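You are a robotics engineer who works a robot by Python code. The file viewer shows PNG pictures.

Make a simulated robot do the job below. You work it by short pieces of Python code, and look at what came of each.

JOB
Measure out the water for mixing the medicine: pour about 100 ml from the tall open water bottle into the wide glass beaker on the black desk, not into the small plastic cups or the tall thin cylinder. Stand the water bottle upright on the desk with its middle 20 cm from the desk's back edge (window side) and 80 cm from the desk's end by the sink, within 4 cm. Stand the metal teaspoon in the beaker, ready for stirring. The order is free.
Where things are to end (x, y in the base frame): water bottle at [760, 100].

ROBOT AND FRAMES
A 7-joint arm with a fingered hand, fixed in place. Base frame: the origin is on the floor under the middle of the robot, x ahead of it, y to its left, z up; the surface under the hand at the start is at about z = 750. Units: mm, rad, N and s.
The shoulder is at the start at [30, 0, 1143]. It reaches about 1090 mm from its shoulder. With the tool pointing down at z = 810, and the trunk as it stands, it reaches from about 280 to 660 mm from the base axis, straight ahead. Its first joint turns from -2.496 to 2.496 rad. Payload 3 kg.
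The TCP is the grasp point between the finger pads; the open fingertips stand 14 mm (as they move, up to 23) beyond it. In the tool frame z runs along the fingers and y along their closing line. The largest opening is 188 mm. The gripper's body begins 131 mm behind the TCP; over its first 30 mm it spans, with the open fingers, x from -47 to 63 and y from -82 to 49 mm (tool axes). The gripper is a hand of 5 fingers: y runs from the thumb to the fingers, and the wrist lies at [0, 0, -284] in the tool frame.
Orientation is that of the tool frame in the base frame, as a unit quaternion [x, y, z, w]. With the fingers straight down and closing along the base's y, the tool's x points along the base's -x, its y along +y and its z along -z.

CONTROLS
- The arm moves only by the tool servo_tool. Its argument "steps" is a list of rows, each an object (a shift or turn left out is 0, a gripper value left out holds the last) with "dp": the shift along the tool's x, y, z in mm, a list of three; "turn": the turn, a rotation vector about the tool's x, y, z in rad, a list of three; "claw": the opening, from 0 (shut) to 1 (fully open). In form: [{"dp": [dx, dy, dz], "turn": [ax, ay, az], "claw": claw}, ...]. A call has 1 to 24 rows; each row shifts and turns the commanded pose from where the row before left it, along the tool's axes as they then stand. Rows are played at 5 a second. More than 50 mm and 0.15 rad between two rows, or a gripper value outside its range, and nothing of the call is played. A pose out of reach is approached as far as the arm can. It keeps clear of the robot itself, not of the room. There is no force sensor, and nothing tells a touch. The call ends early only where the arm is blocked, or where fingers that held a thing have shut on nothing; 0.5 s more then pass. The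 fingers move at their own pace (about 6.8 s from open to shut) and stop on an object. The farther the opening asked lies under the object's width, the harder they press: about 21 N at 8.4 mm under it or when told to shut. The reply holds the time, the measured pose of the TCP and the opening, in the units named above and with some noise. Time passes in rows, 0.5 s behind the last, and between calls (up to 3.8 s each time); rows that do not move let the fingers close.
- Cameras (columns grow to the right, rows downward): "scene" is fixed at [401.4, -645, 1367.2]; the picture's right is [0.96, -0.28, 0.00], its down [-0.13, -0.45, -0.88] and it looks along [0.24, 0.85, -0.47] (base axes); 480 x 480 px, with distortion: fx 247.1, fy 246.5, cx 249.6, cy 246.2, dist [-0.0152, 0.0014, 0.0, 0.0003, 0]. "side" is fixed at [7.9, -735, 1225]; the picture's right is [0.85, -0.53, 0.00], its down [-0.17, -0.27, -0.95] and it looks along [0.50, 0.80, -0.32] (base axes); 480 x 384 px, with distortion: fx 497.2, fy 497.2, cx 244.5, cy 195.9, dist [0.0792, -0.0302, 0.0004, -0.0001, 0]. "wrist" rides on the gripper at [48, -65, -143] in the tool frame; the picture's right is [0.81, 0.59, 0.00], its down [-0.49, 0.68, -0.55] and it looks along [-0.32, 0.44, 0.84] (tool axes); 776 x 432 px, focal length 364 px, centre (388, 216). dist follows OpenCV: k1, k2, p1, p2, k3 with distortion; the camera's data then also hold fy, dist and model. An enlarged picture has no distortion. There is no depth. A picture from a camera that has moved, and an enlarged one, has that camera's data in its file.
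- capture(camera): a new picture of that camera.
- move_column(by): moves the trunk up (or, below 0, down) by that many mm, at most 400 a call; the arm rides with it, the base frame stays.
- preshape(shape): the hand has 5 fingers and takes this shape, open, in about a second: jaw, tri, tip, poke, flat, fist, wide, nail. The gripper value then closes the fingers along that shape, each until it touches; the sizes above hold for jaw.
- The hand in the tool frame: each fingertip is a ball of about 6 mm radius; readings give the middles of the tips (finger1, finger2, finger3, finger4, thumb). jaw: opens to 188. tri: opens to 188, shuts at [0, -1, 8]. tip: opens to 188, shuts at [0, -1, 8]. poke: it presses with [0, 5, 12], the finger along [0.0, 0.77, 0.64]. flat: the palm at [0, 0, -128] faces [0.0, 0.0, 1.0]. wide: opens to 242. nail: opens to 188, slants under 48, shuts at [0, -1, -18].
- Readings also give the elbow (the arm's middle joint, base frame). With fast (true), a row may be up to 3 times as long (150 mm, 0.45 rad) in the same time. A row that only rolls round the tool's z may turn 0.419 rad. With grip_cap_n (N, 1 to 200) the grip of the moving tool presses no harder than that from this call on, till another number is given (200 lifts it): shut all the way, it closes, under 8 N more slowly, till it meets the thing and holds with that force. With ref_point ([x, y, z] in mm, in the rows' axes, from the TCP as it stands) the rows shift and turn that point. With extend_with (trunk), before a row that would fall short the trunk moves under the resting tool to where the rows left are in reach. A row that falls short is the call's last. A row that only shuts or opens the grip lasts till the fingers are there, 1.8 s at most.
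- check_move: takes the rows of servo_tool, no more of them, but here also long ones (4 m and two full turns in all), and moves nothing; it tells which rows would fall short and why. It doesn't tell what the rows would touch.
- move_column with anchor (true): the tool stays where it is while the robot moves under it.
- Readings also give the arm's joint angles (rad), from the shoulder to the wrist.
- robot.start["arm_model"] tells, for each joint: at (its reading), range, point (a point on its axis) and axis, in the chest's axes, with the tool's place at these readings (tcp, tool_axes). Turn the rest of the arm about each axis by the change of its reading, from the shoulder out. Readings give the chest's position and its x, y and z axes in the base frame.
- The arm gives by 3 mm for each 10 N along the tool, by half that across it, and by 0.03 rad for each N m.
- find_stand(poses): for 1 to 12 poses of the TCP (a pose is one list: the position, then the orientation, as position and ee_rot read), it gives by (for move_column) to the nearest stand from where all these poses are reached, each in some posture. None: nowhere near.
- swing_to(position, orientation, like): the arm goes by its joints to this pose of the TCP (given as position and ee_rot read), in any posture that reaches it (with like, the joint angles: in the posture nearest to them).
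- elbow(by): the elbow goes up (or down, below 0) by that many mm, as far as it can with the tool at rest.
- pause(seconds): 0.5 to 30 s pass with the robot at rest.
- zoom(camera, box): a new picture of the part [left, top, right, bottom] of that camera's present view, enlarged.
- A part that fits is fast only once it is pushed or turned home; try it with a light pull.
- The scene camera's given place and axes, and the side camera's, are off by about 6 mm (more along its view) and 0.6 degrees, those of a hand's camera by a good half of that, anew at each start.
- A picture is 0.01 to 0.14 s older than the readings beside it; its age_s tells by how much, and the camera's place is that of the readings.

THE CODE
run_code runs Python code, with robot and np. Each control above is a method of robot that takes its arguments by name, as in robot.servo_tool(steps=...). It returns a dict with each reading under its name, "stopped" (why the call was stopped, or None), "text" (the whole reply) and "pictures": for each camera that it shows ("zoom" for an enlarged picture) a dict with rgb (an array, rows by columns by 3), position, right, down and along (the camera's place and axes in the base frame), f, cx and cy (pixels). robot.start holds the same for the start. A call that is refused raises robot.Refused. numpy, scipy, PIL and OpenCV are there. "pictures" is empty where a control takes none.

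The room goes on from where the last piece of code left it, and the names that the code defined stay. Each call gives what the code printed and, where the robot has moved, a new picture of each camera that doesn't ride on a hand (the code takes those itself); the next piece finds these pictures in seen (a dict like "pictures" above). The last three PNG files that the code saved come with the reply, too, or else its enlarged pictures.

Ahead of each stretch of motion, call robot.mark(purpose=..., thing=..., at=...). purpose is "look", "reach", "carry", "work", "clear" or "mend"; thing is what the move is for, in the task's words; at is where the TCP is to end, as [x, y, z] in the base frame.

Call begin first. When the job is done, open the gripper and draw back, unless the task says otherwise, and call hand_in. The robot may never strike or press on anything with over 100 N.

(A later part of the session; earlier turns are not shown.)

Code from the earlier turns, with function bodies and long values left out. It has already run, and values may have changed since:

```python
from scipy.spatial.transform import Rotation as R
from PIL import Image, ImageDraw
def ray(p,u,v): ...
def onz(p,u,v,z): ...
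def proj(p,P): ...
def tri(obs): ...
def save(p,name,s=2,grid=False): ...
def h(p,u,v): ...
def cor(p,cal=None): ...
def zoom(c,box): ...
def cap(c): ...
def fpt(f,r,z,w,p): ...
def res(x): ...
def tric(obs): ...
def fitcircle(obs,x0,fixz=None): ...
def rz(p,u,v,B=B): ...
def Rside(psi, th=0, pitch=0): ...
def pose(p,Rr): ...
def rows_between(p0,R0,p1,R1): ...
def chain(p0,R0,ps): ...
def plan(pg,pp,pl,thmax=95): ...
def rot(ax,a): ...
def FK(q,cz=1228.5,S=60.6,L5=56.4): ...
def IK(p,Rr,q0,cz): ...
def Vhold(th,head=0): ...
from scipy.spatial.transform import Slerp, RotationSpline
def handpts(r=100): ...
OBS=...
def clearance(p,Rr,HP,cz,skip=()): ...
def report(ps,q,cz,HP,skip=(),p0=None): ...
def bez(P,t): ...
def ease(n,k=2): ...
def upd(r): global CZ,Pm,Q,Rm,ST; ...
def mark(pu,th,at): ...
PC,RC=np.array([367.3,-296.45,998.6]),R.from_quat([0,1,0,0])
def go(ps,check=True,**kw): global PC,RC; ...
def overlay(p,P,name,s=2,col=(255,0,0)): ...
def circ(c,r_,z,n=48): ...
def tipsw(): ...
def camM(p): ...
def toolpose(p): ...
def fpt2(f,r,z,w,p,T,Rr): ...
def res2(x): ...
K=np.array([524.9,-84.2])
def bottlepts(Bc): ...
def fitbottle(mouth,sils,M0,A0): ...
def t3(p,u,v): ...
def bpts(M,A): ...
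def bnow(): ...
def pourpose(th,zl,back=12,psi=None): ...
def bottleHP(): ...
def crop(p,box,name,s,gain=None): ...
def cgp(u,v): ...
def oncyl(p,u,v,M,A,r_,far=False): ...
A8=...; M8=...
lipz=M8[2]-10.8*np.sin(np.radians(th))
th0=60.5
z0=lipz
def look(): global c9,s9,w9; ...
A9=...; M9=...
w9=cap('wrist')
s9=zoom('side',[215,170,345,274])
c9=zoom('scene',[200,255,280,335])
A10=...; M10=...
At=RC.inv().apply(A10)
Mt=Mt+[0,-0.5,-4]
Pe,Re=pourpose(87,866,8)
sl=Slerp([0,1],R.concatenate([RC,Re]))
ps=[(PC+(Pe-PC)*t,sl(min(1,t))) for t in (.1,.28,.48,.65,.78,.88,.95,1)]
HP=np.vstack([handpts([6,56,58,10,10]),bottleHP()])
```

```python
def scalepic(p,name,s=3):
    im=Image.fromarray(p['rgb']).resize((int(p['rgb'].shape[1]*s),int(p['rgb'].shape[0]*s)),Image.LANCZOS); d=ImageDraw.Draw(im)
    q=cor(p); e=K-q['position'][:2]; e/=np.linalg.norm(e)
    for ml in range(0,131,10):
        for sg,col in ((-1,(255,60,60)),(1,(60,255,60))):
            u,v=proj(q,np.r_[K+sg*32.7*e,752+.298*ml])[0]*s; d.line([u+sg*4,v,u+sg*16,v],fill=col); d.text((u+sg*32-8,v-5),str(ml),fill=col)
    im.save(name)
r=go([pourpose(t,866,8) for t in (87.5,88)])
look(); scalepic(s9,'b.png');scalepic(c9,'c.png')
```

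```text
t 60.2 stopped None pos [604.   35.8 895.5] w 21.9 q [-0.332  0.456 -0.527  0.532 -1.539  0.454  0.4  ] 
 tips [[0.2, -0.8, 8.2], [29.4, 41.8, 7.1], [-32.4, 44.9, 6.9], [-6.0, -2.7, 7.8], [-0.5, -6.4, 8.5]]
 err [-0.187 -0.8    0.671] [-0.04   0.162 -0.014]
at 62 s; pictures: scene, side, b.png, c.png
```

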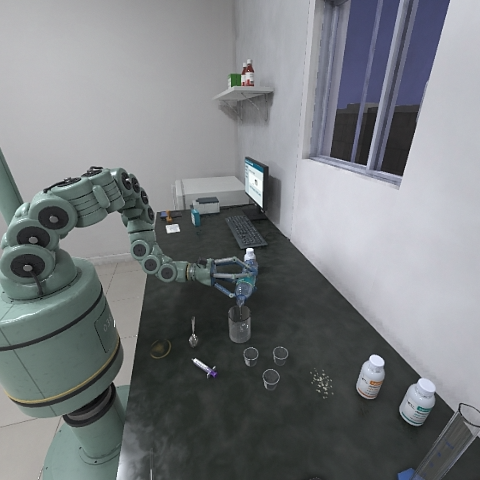

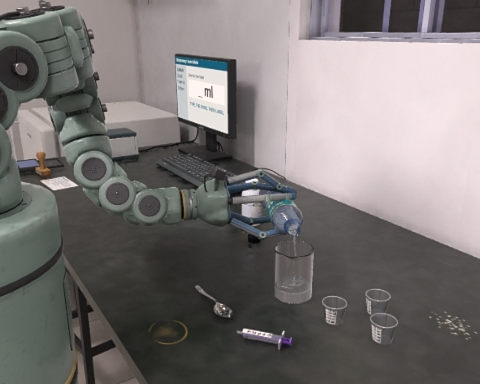

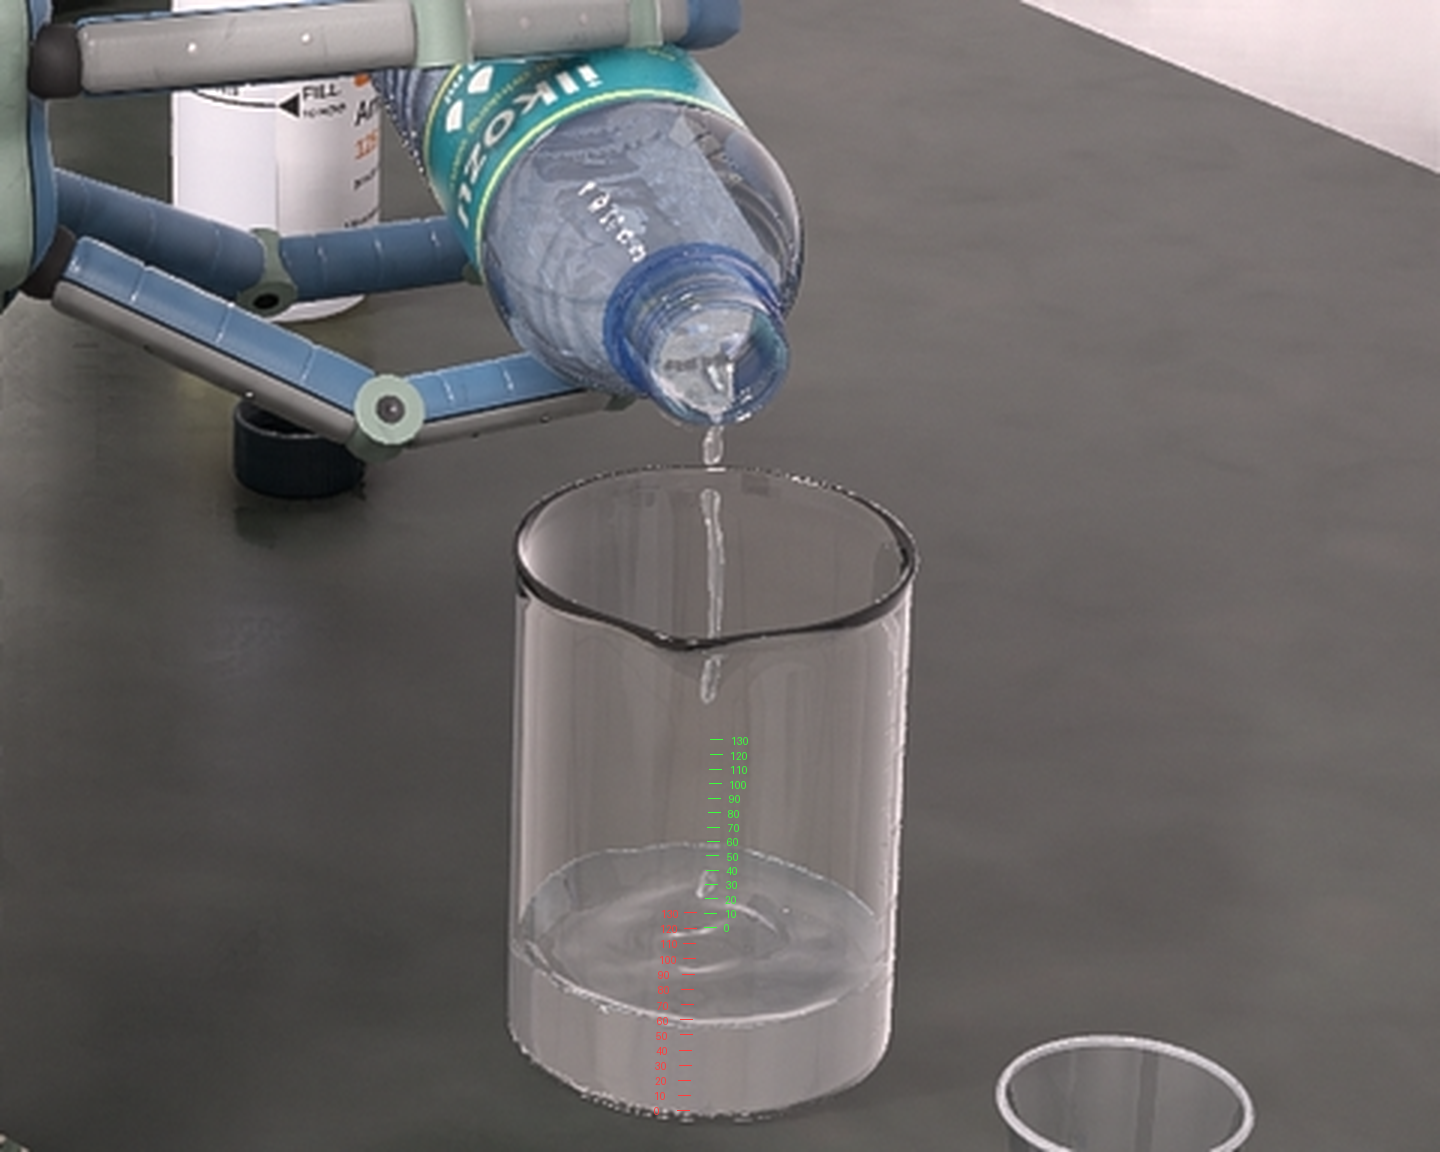

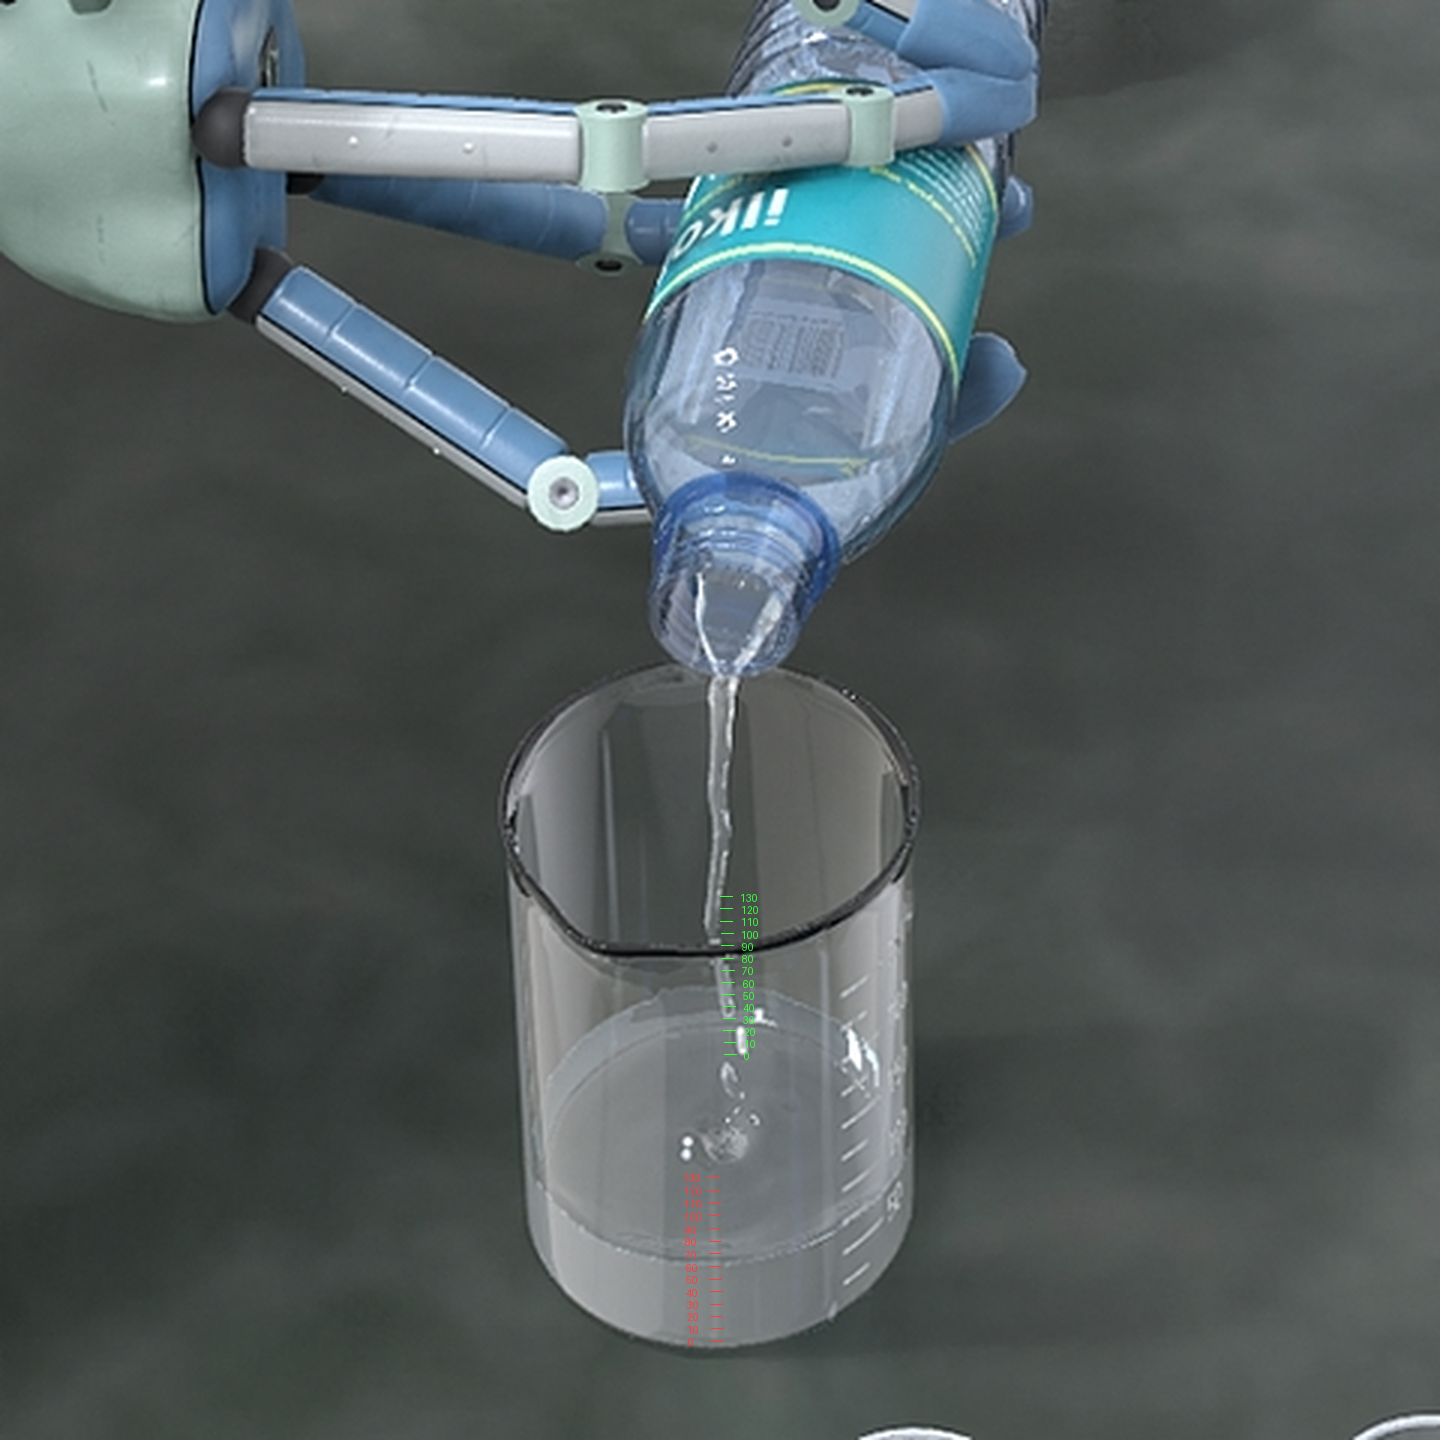

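```python
r=go([pourpose(88.5,866,8)],check=False)
s9=zoom('side',[225,195,365,307]); c9=zoom('scene',[200,268,280,348]); scalepic(s9,'b.png');scalepic(c9,'c.png')
```

```text
t 67.2 stopped None pos [603.   36.3 895.3] w 21.9 q [-0.33   0.456 -0.529  0.532 -1.538  0.452  0.412] 
 tips [[0.2, -0.8, 8.2], [29.4, 41.8, 7.1], [-32.4, 44.9, 6.9], [-6.0, -2.7, 7.8], [-0.5, -6.4, 8.5]]
 err [-1.098 -0.059 -0.681] [ 0.125 -0.016 -0.011]
at 69 s; pictures: scene, side, b.png, c.png
```

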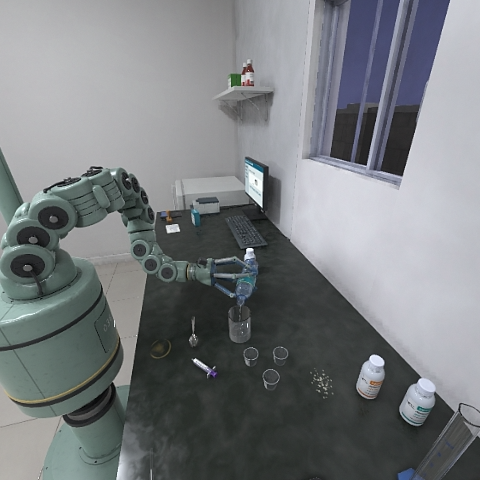

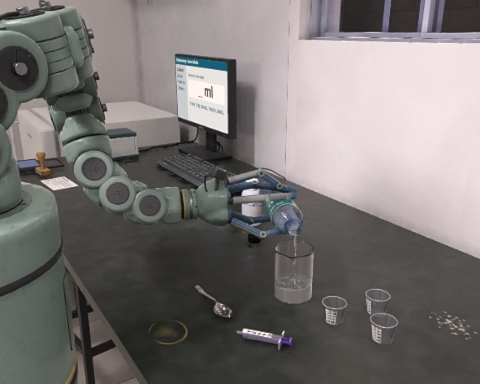

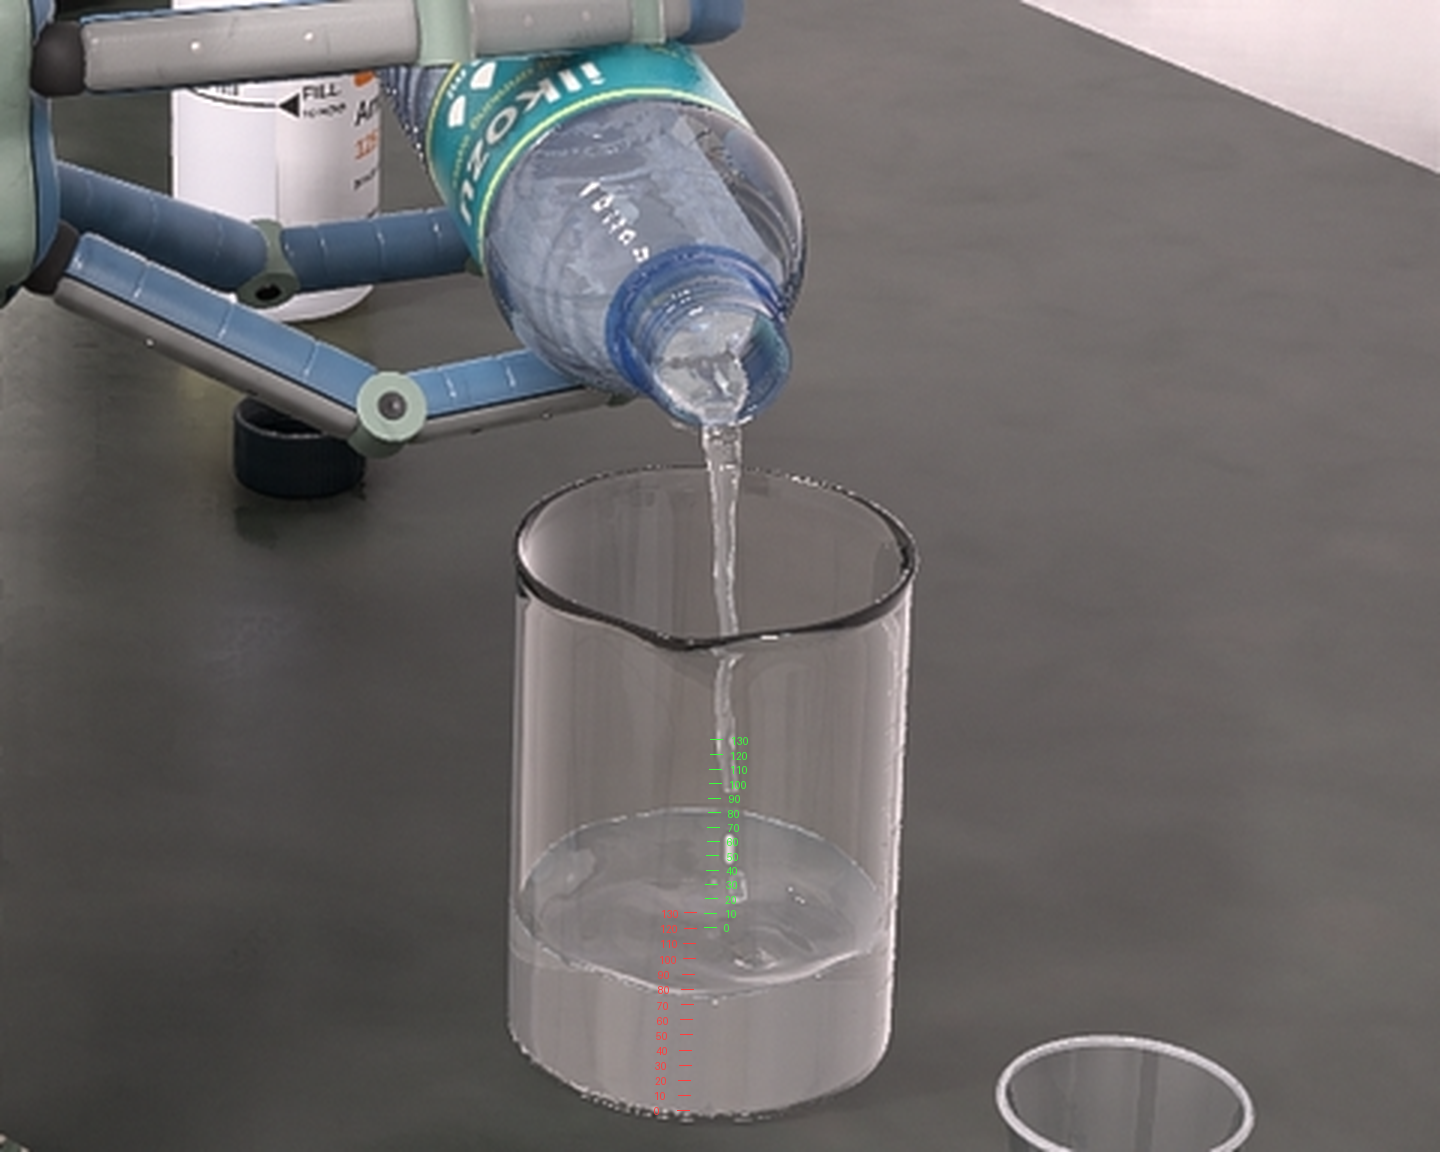

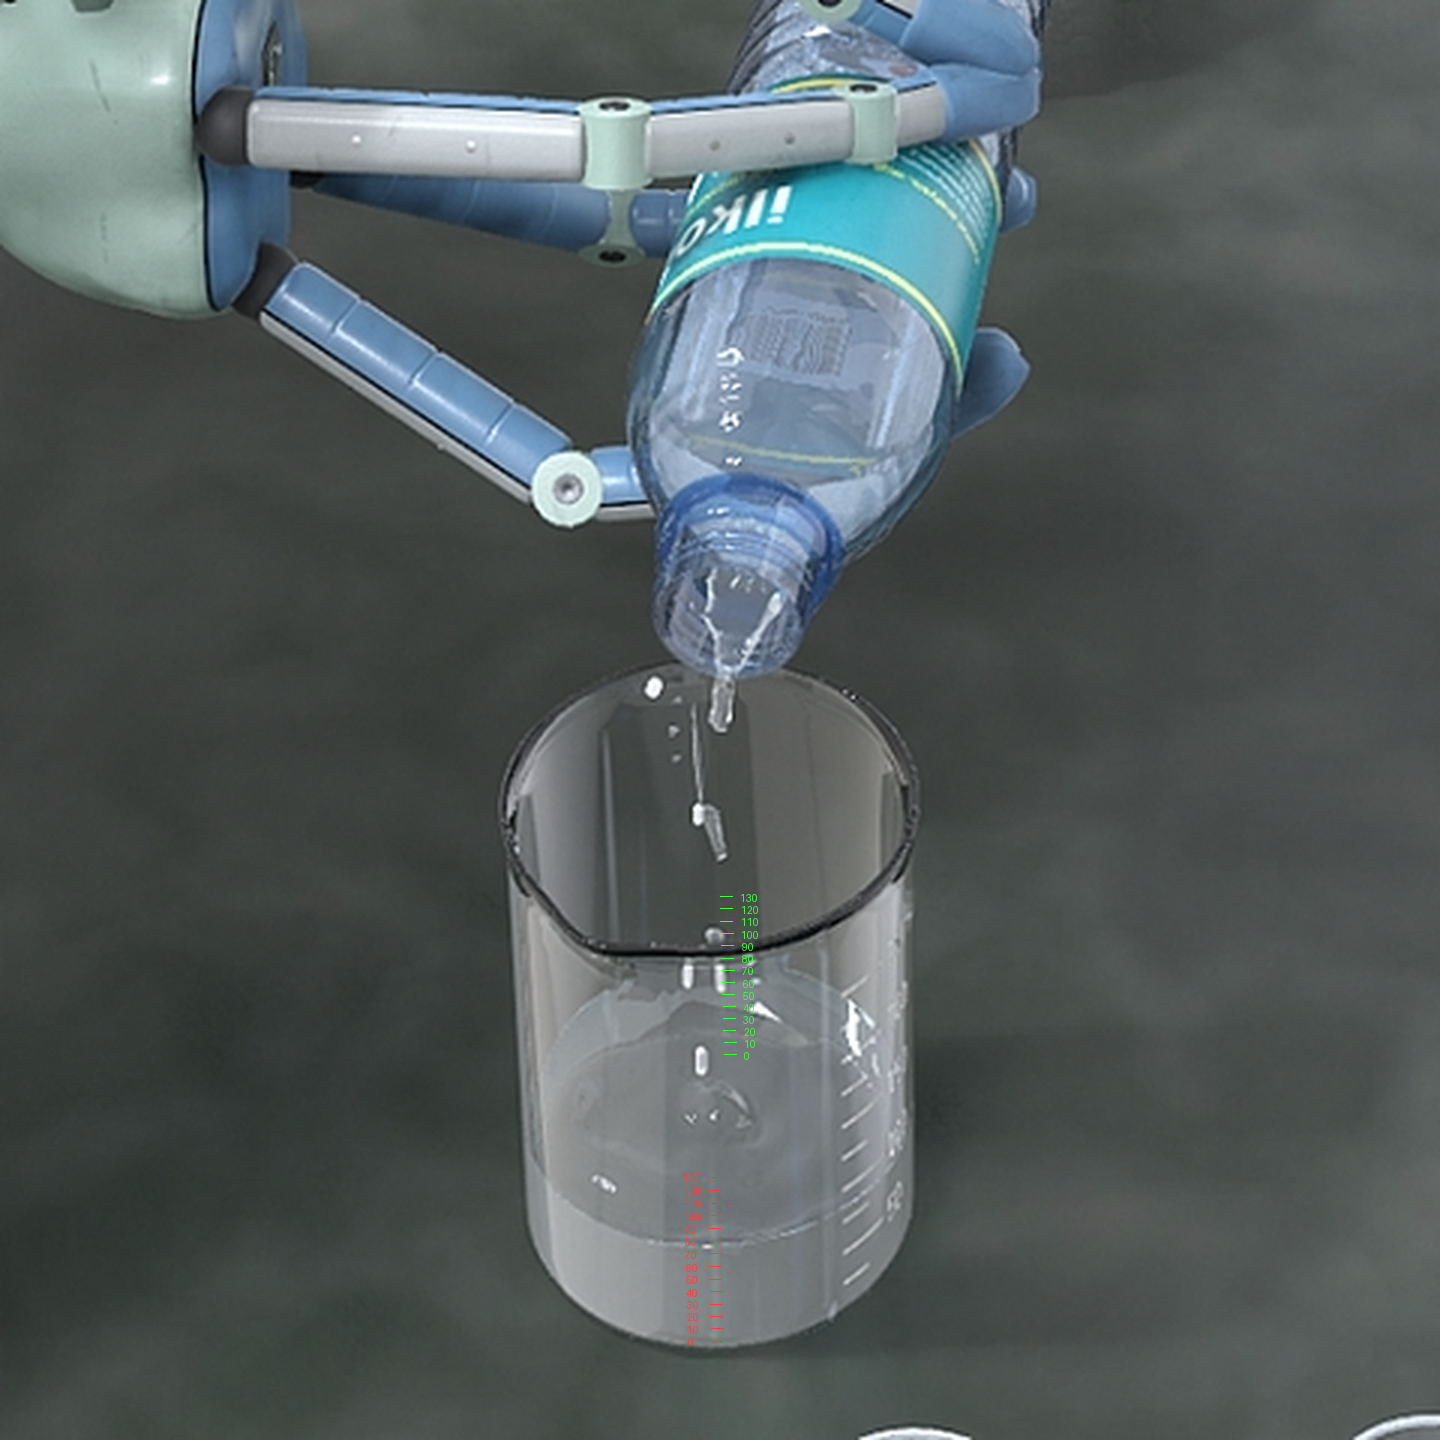

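```python
from scipy.ndimage import map_coordinates, gaussian_filter1d
def level(p,lo=70,hi=125):
    q=cor(p); g=p['rgb'].astype(float).mean(2); e=K-q['position'][:2]; a0=np.arctan2(e[1],e[0]); out=[]
    mls=np.arange(lo-8,hi+8,.5)
    for base in (0,np.pi):
        aa=a0+base+np.radians(np.r_[np.arange(-45,-10,1.),np.arange(14,46,1.)]); pr=[]
        for ml in mls:
            uv=proj(q,np.c_[K[0]+32.7*np.cos(aa),K[1]+32.7*np.sin(aa),np.full(len(aa),752+.298*ml)])
            pr.append(map_coordinates(g,[uv[:,1]-.5,uv[:,0]-.5],order=1).mean())
        d=gaussian_filter1d(np.array(pr),3,order=1); k=(mls>=lo)&(mls<=hi); out.append(mls[k][np.argmin(d[k])]-1.5)
    return out
print('previous',level(s9))
hist=[]
sp=zoom('side',[225,195,365,307]); lv=level(sp,84,120); hist.append(lv); v=np.mean(lv)
if abs(lv[0]-lv[1])>12: v=95
need=98.5-v
ps=[]
if need>1:
    n=int(np.clip(round(need/3.3/0.2),1,15)); ps+=[pourpose(89,866,8)]*n
ps+=[pourpose(t,z,8) for t,z in ((88,866),(86,866.5),(83,868),(80,871),(77.5,874),(76,877))]
r=go(ps,check=False); print(hist,need,len(ps))
look(); print(level(s9,80,125)); save(w9,'a.png'); scalepic(s9,'b.png');scalepic(c9,'c.png')
```

```text
previous [np.float64(81.5), np.float64(86.0)]
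t 75.8 stopped None pos [604.2  38.1 876.6] w 21.9 q [-0.304  0.475 -0.497  0.513 -1.583  0.482  0.148] 
 tips [[0.2, -0.8, 8.2], [29.4, 41.8, 7.1], [-32.4, 44.9, 6.9], [-6.0, -2.7, 7.8], [-0.5, -6.4, 8.5]]
 err [-1.198 -1.361 -1.121] [-0.239 -0.09  -0.021]
[[np.float64(96.0), np.float64(98.0)]] 1.5 8
[np.float64(87.5), np.float64(95.0)]
at 78 s; pictures: scene, side, a.png, b.png, c.png
```

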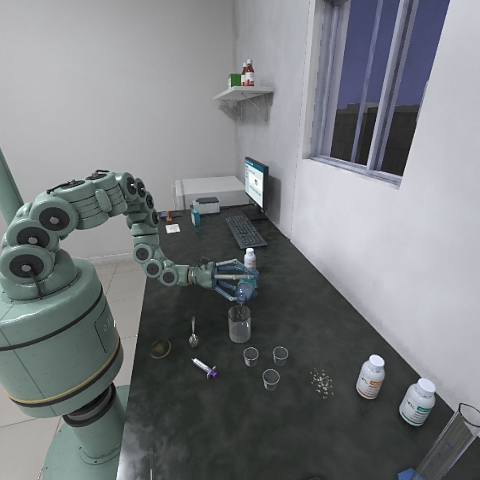

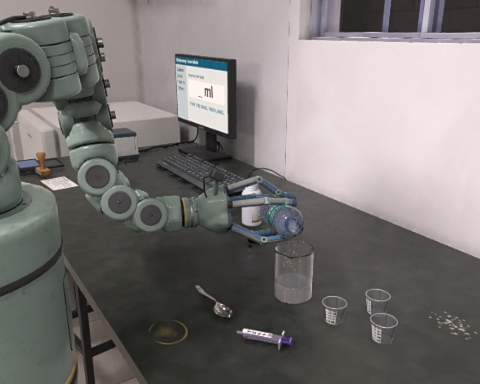

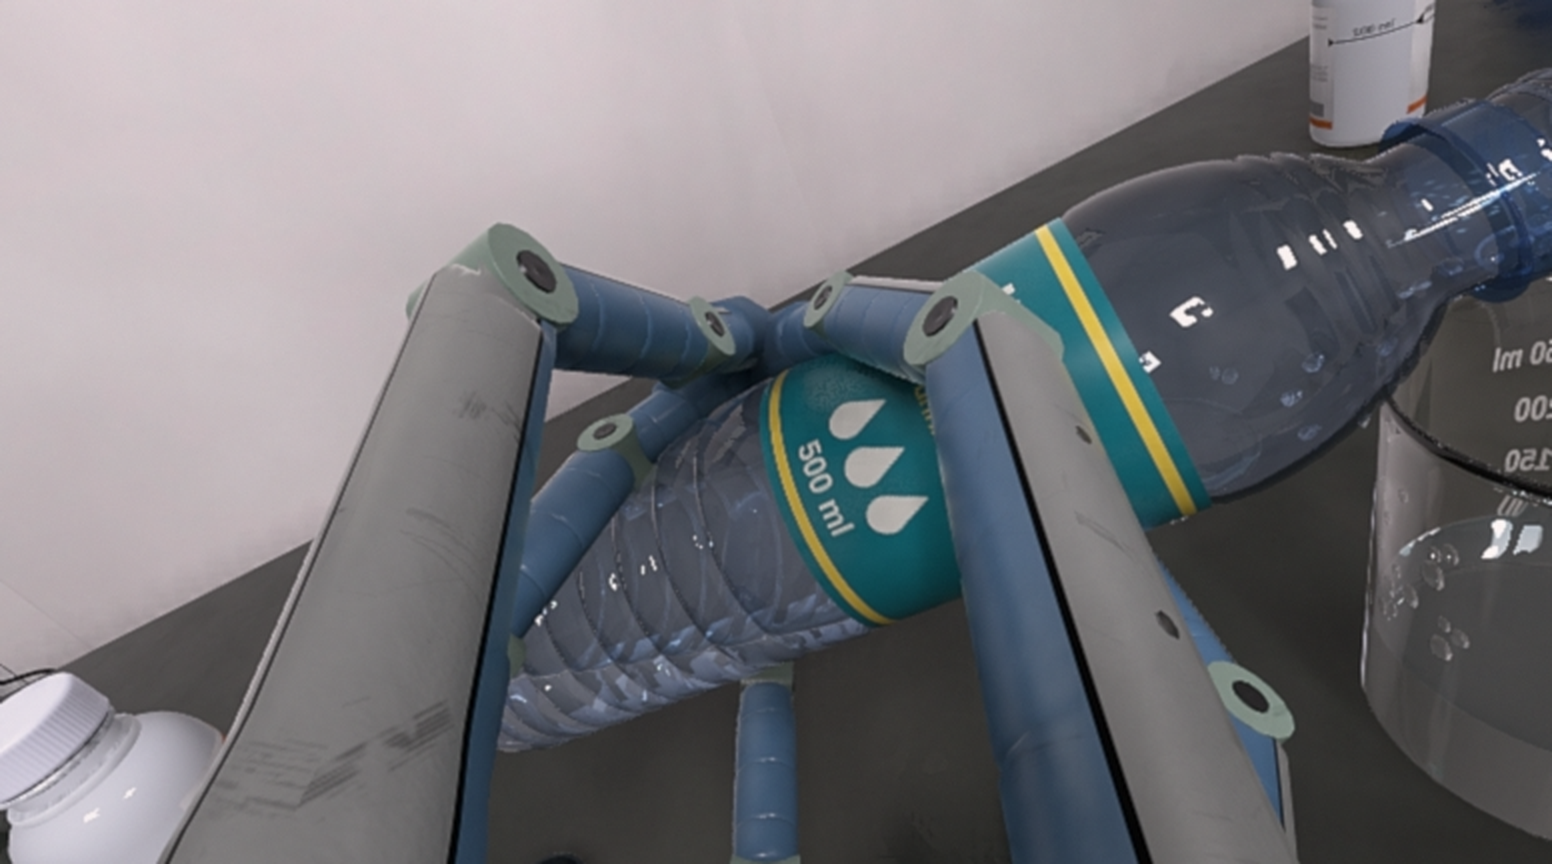

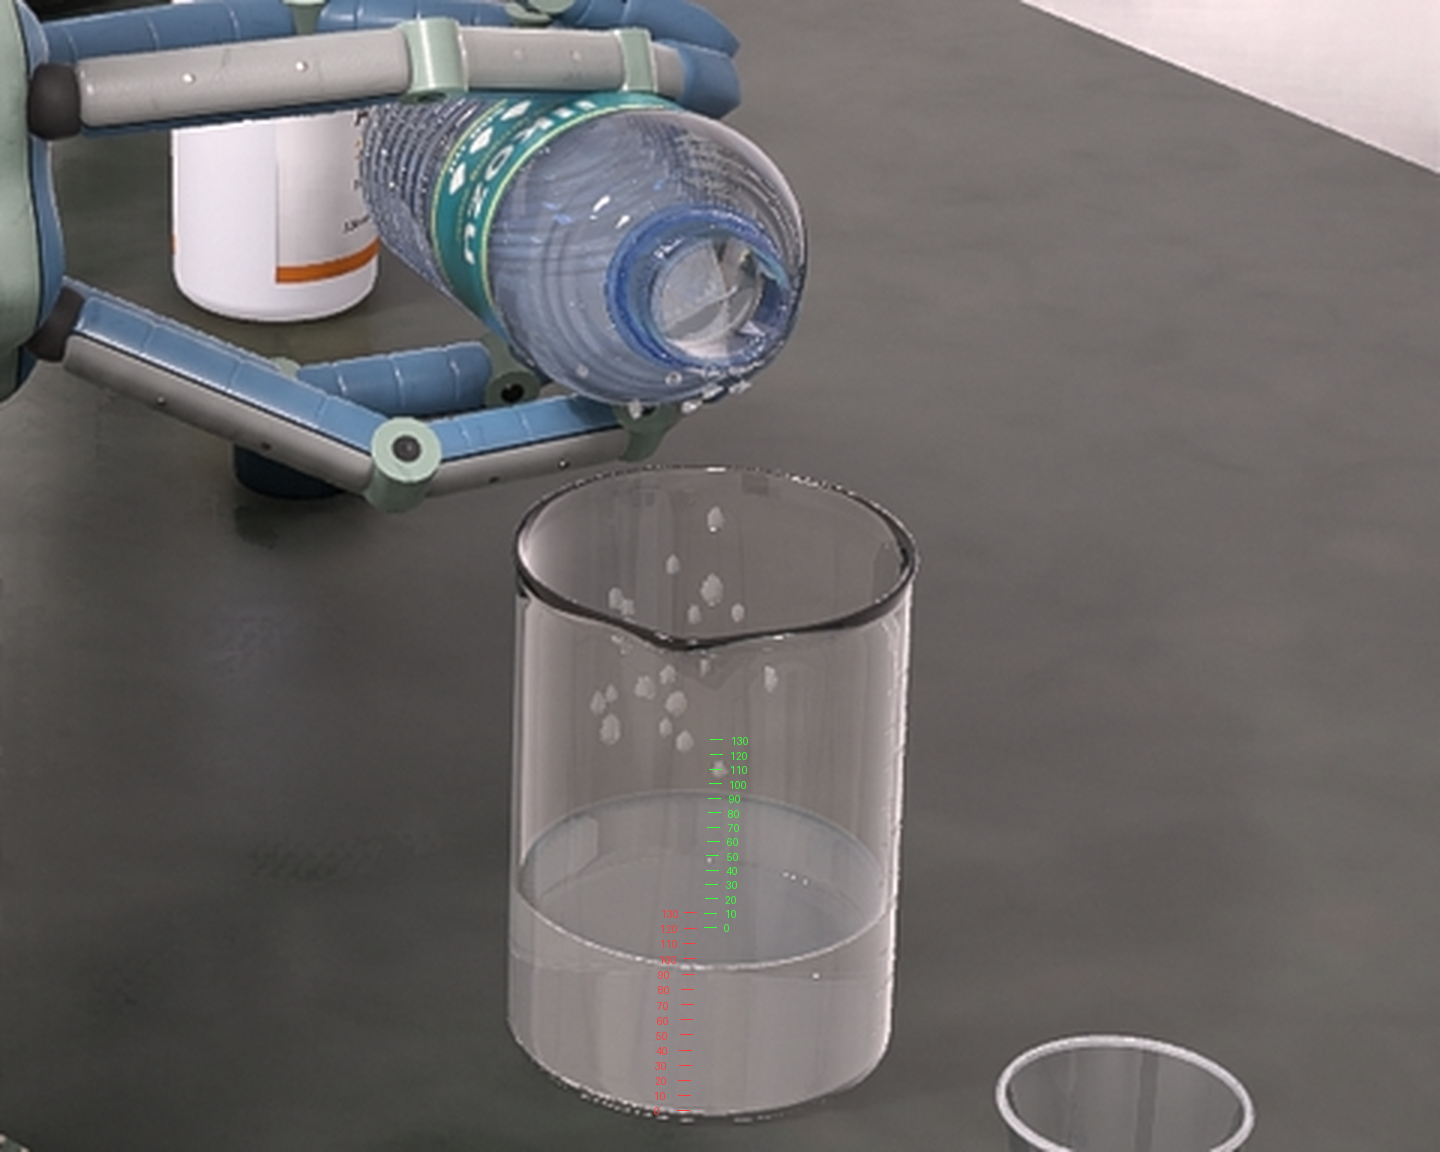

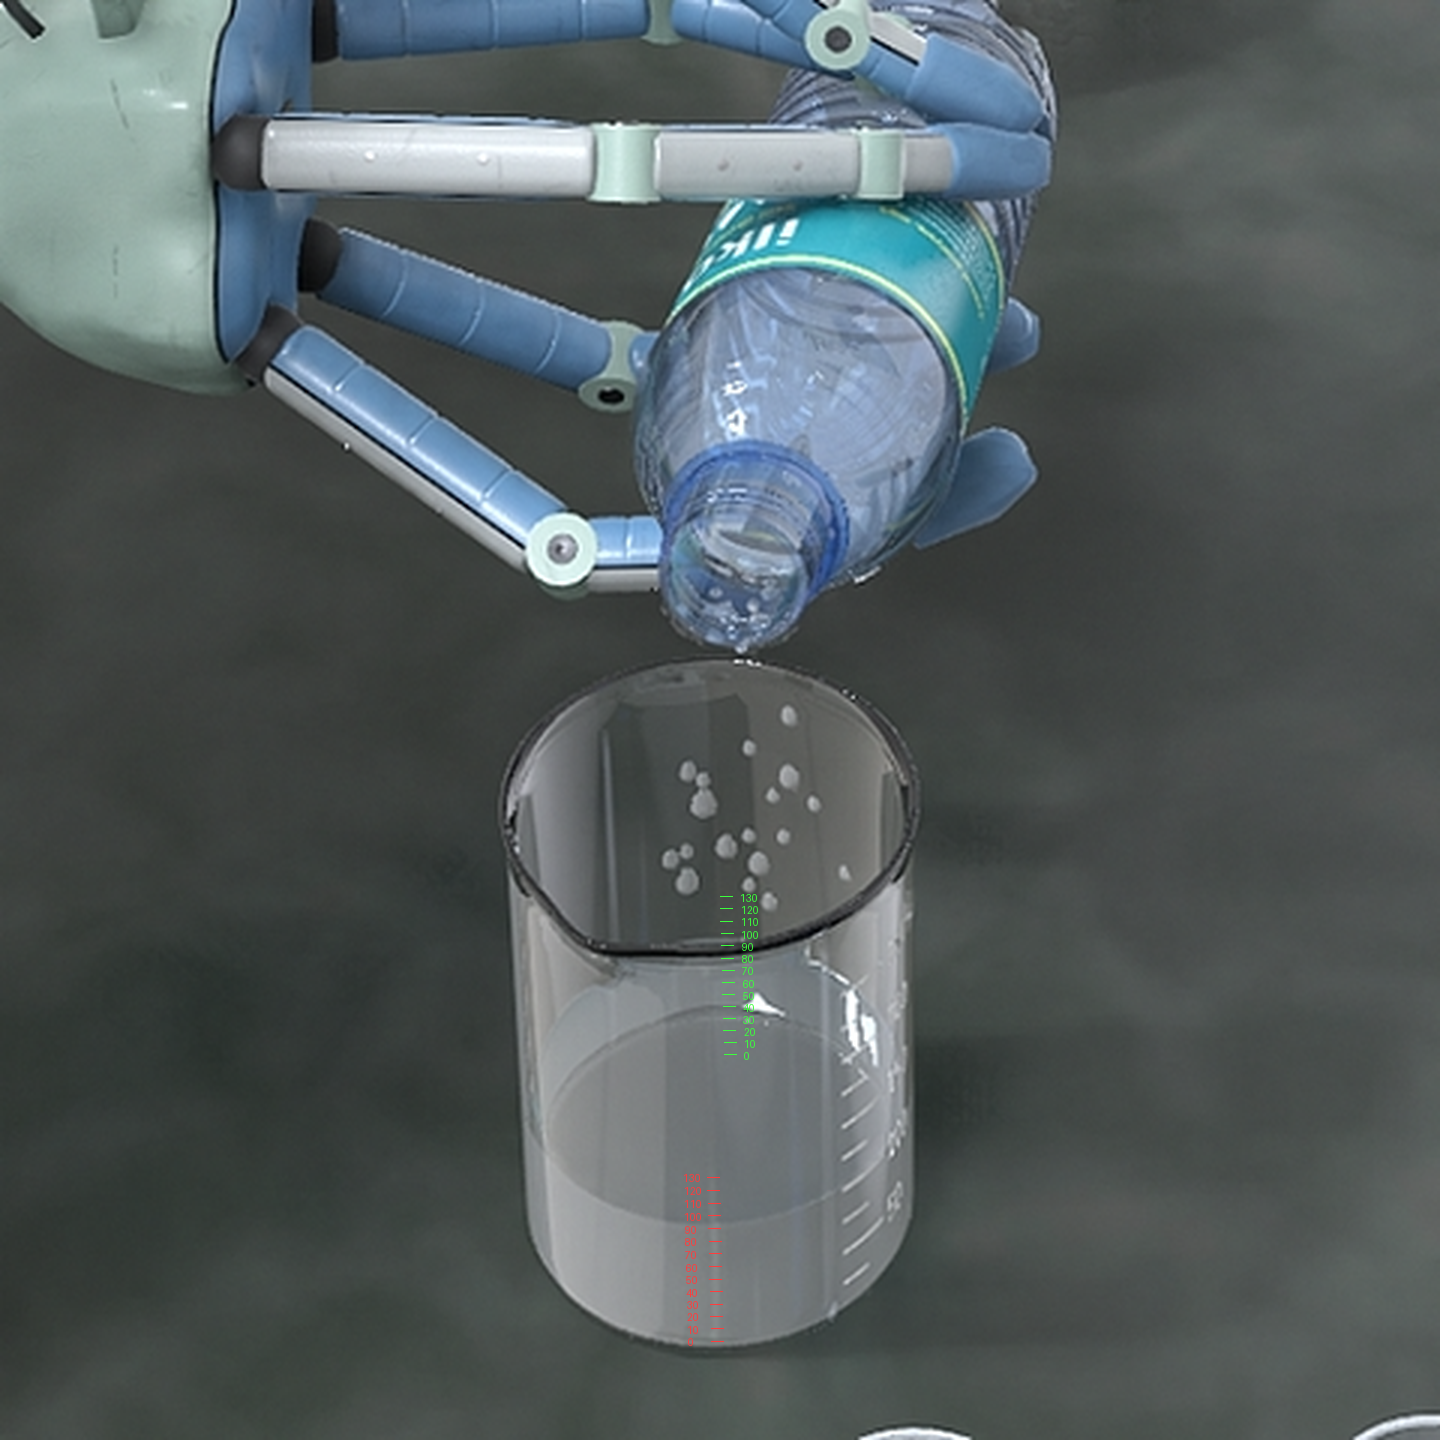

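```python
sq=zoom('side',[255,250,335,314]); wq=zoom('wrist',[650,225,776,345]); cq=zoom('scene',[200,275,280,355])
crop(sq,[100,110,370,330],'a.png',5,2.0); save(wq,'b.png'); crop(cq,[150,250,330,420],'c.png',7,1.8)
```

```text
at 81 s; pictures: a.png, b.png, c.png
```

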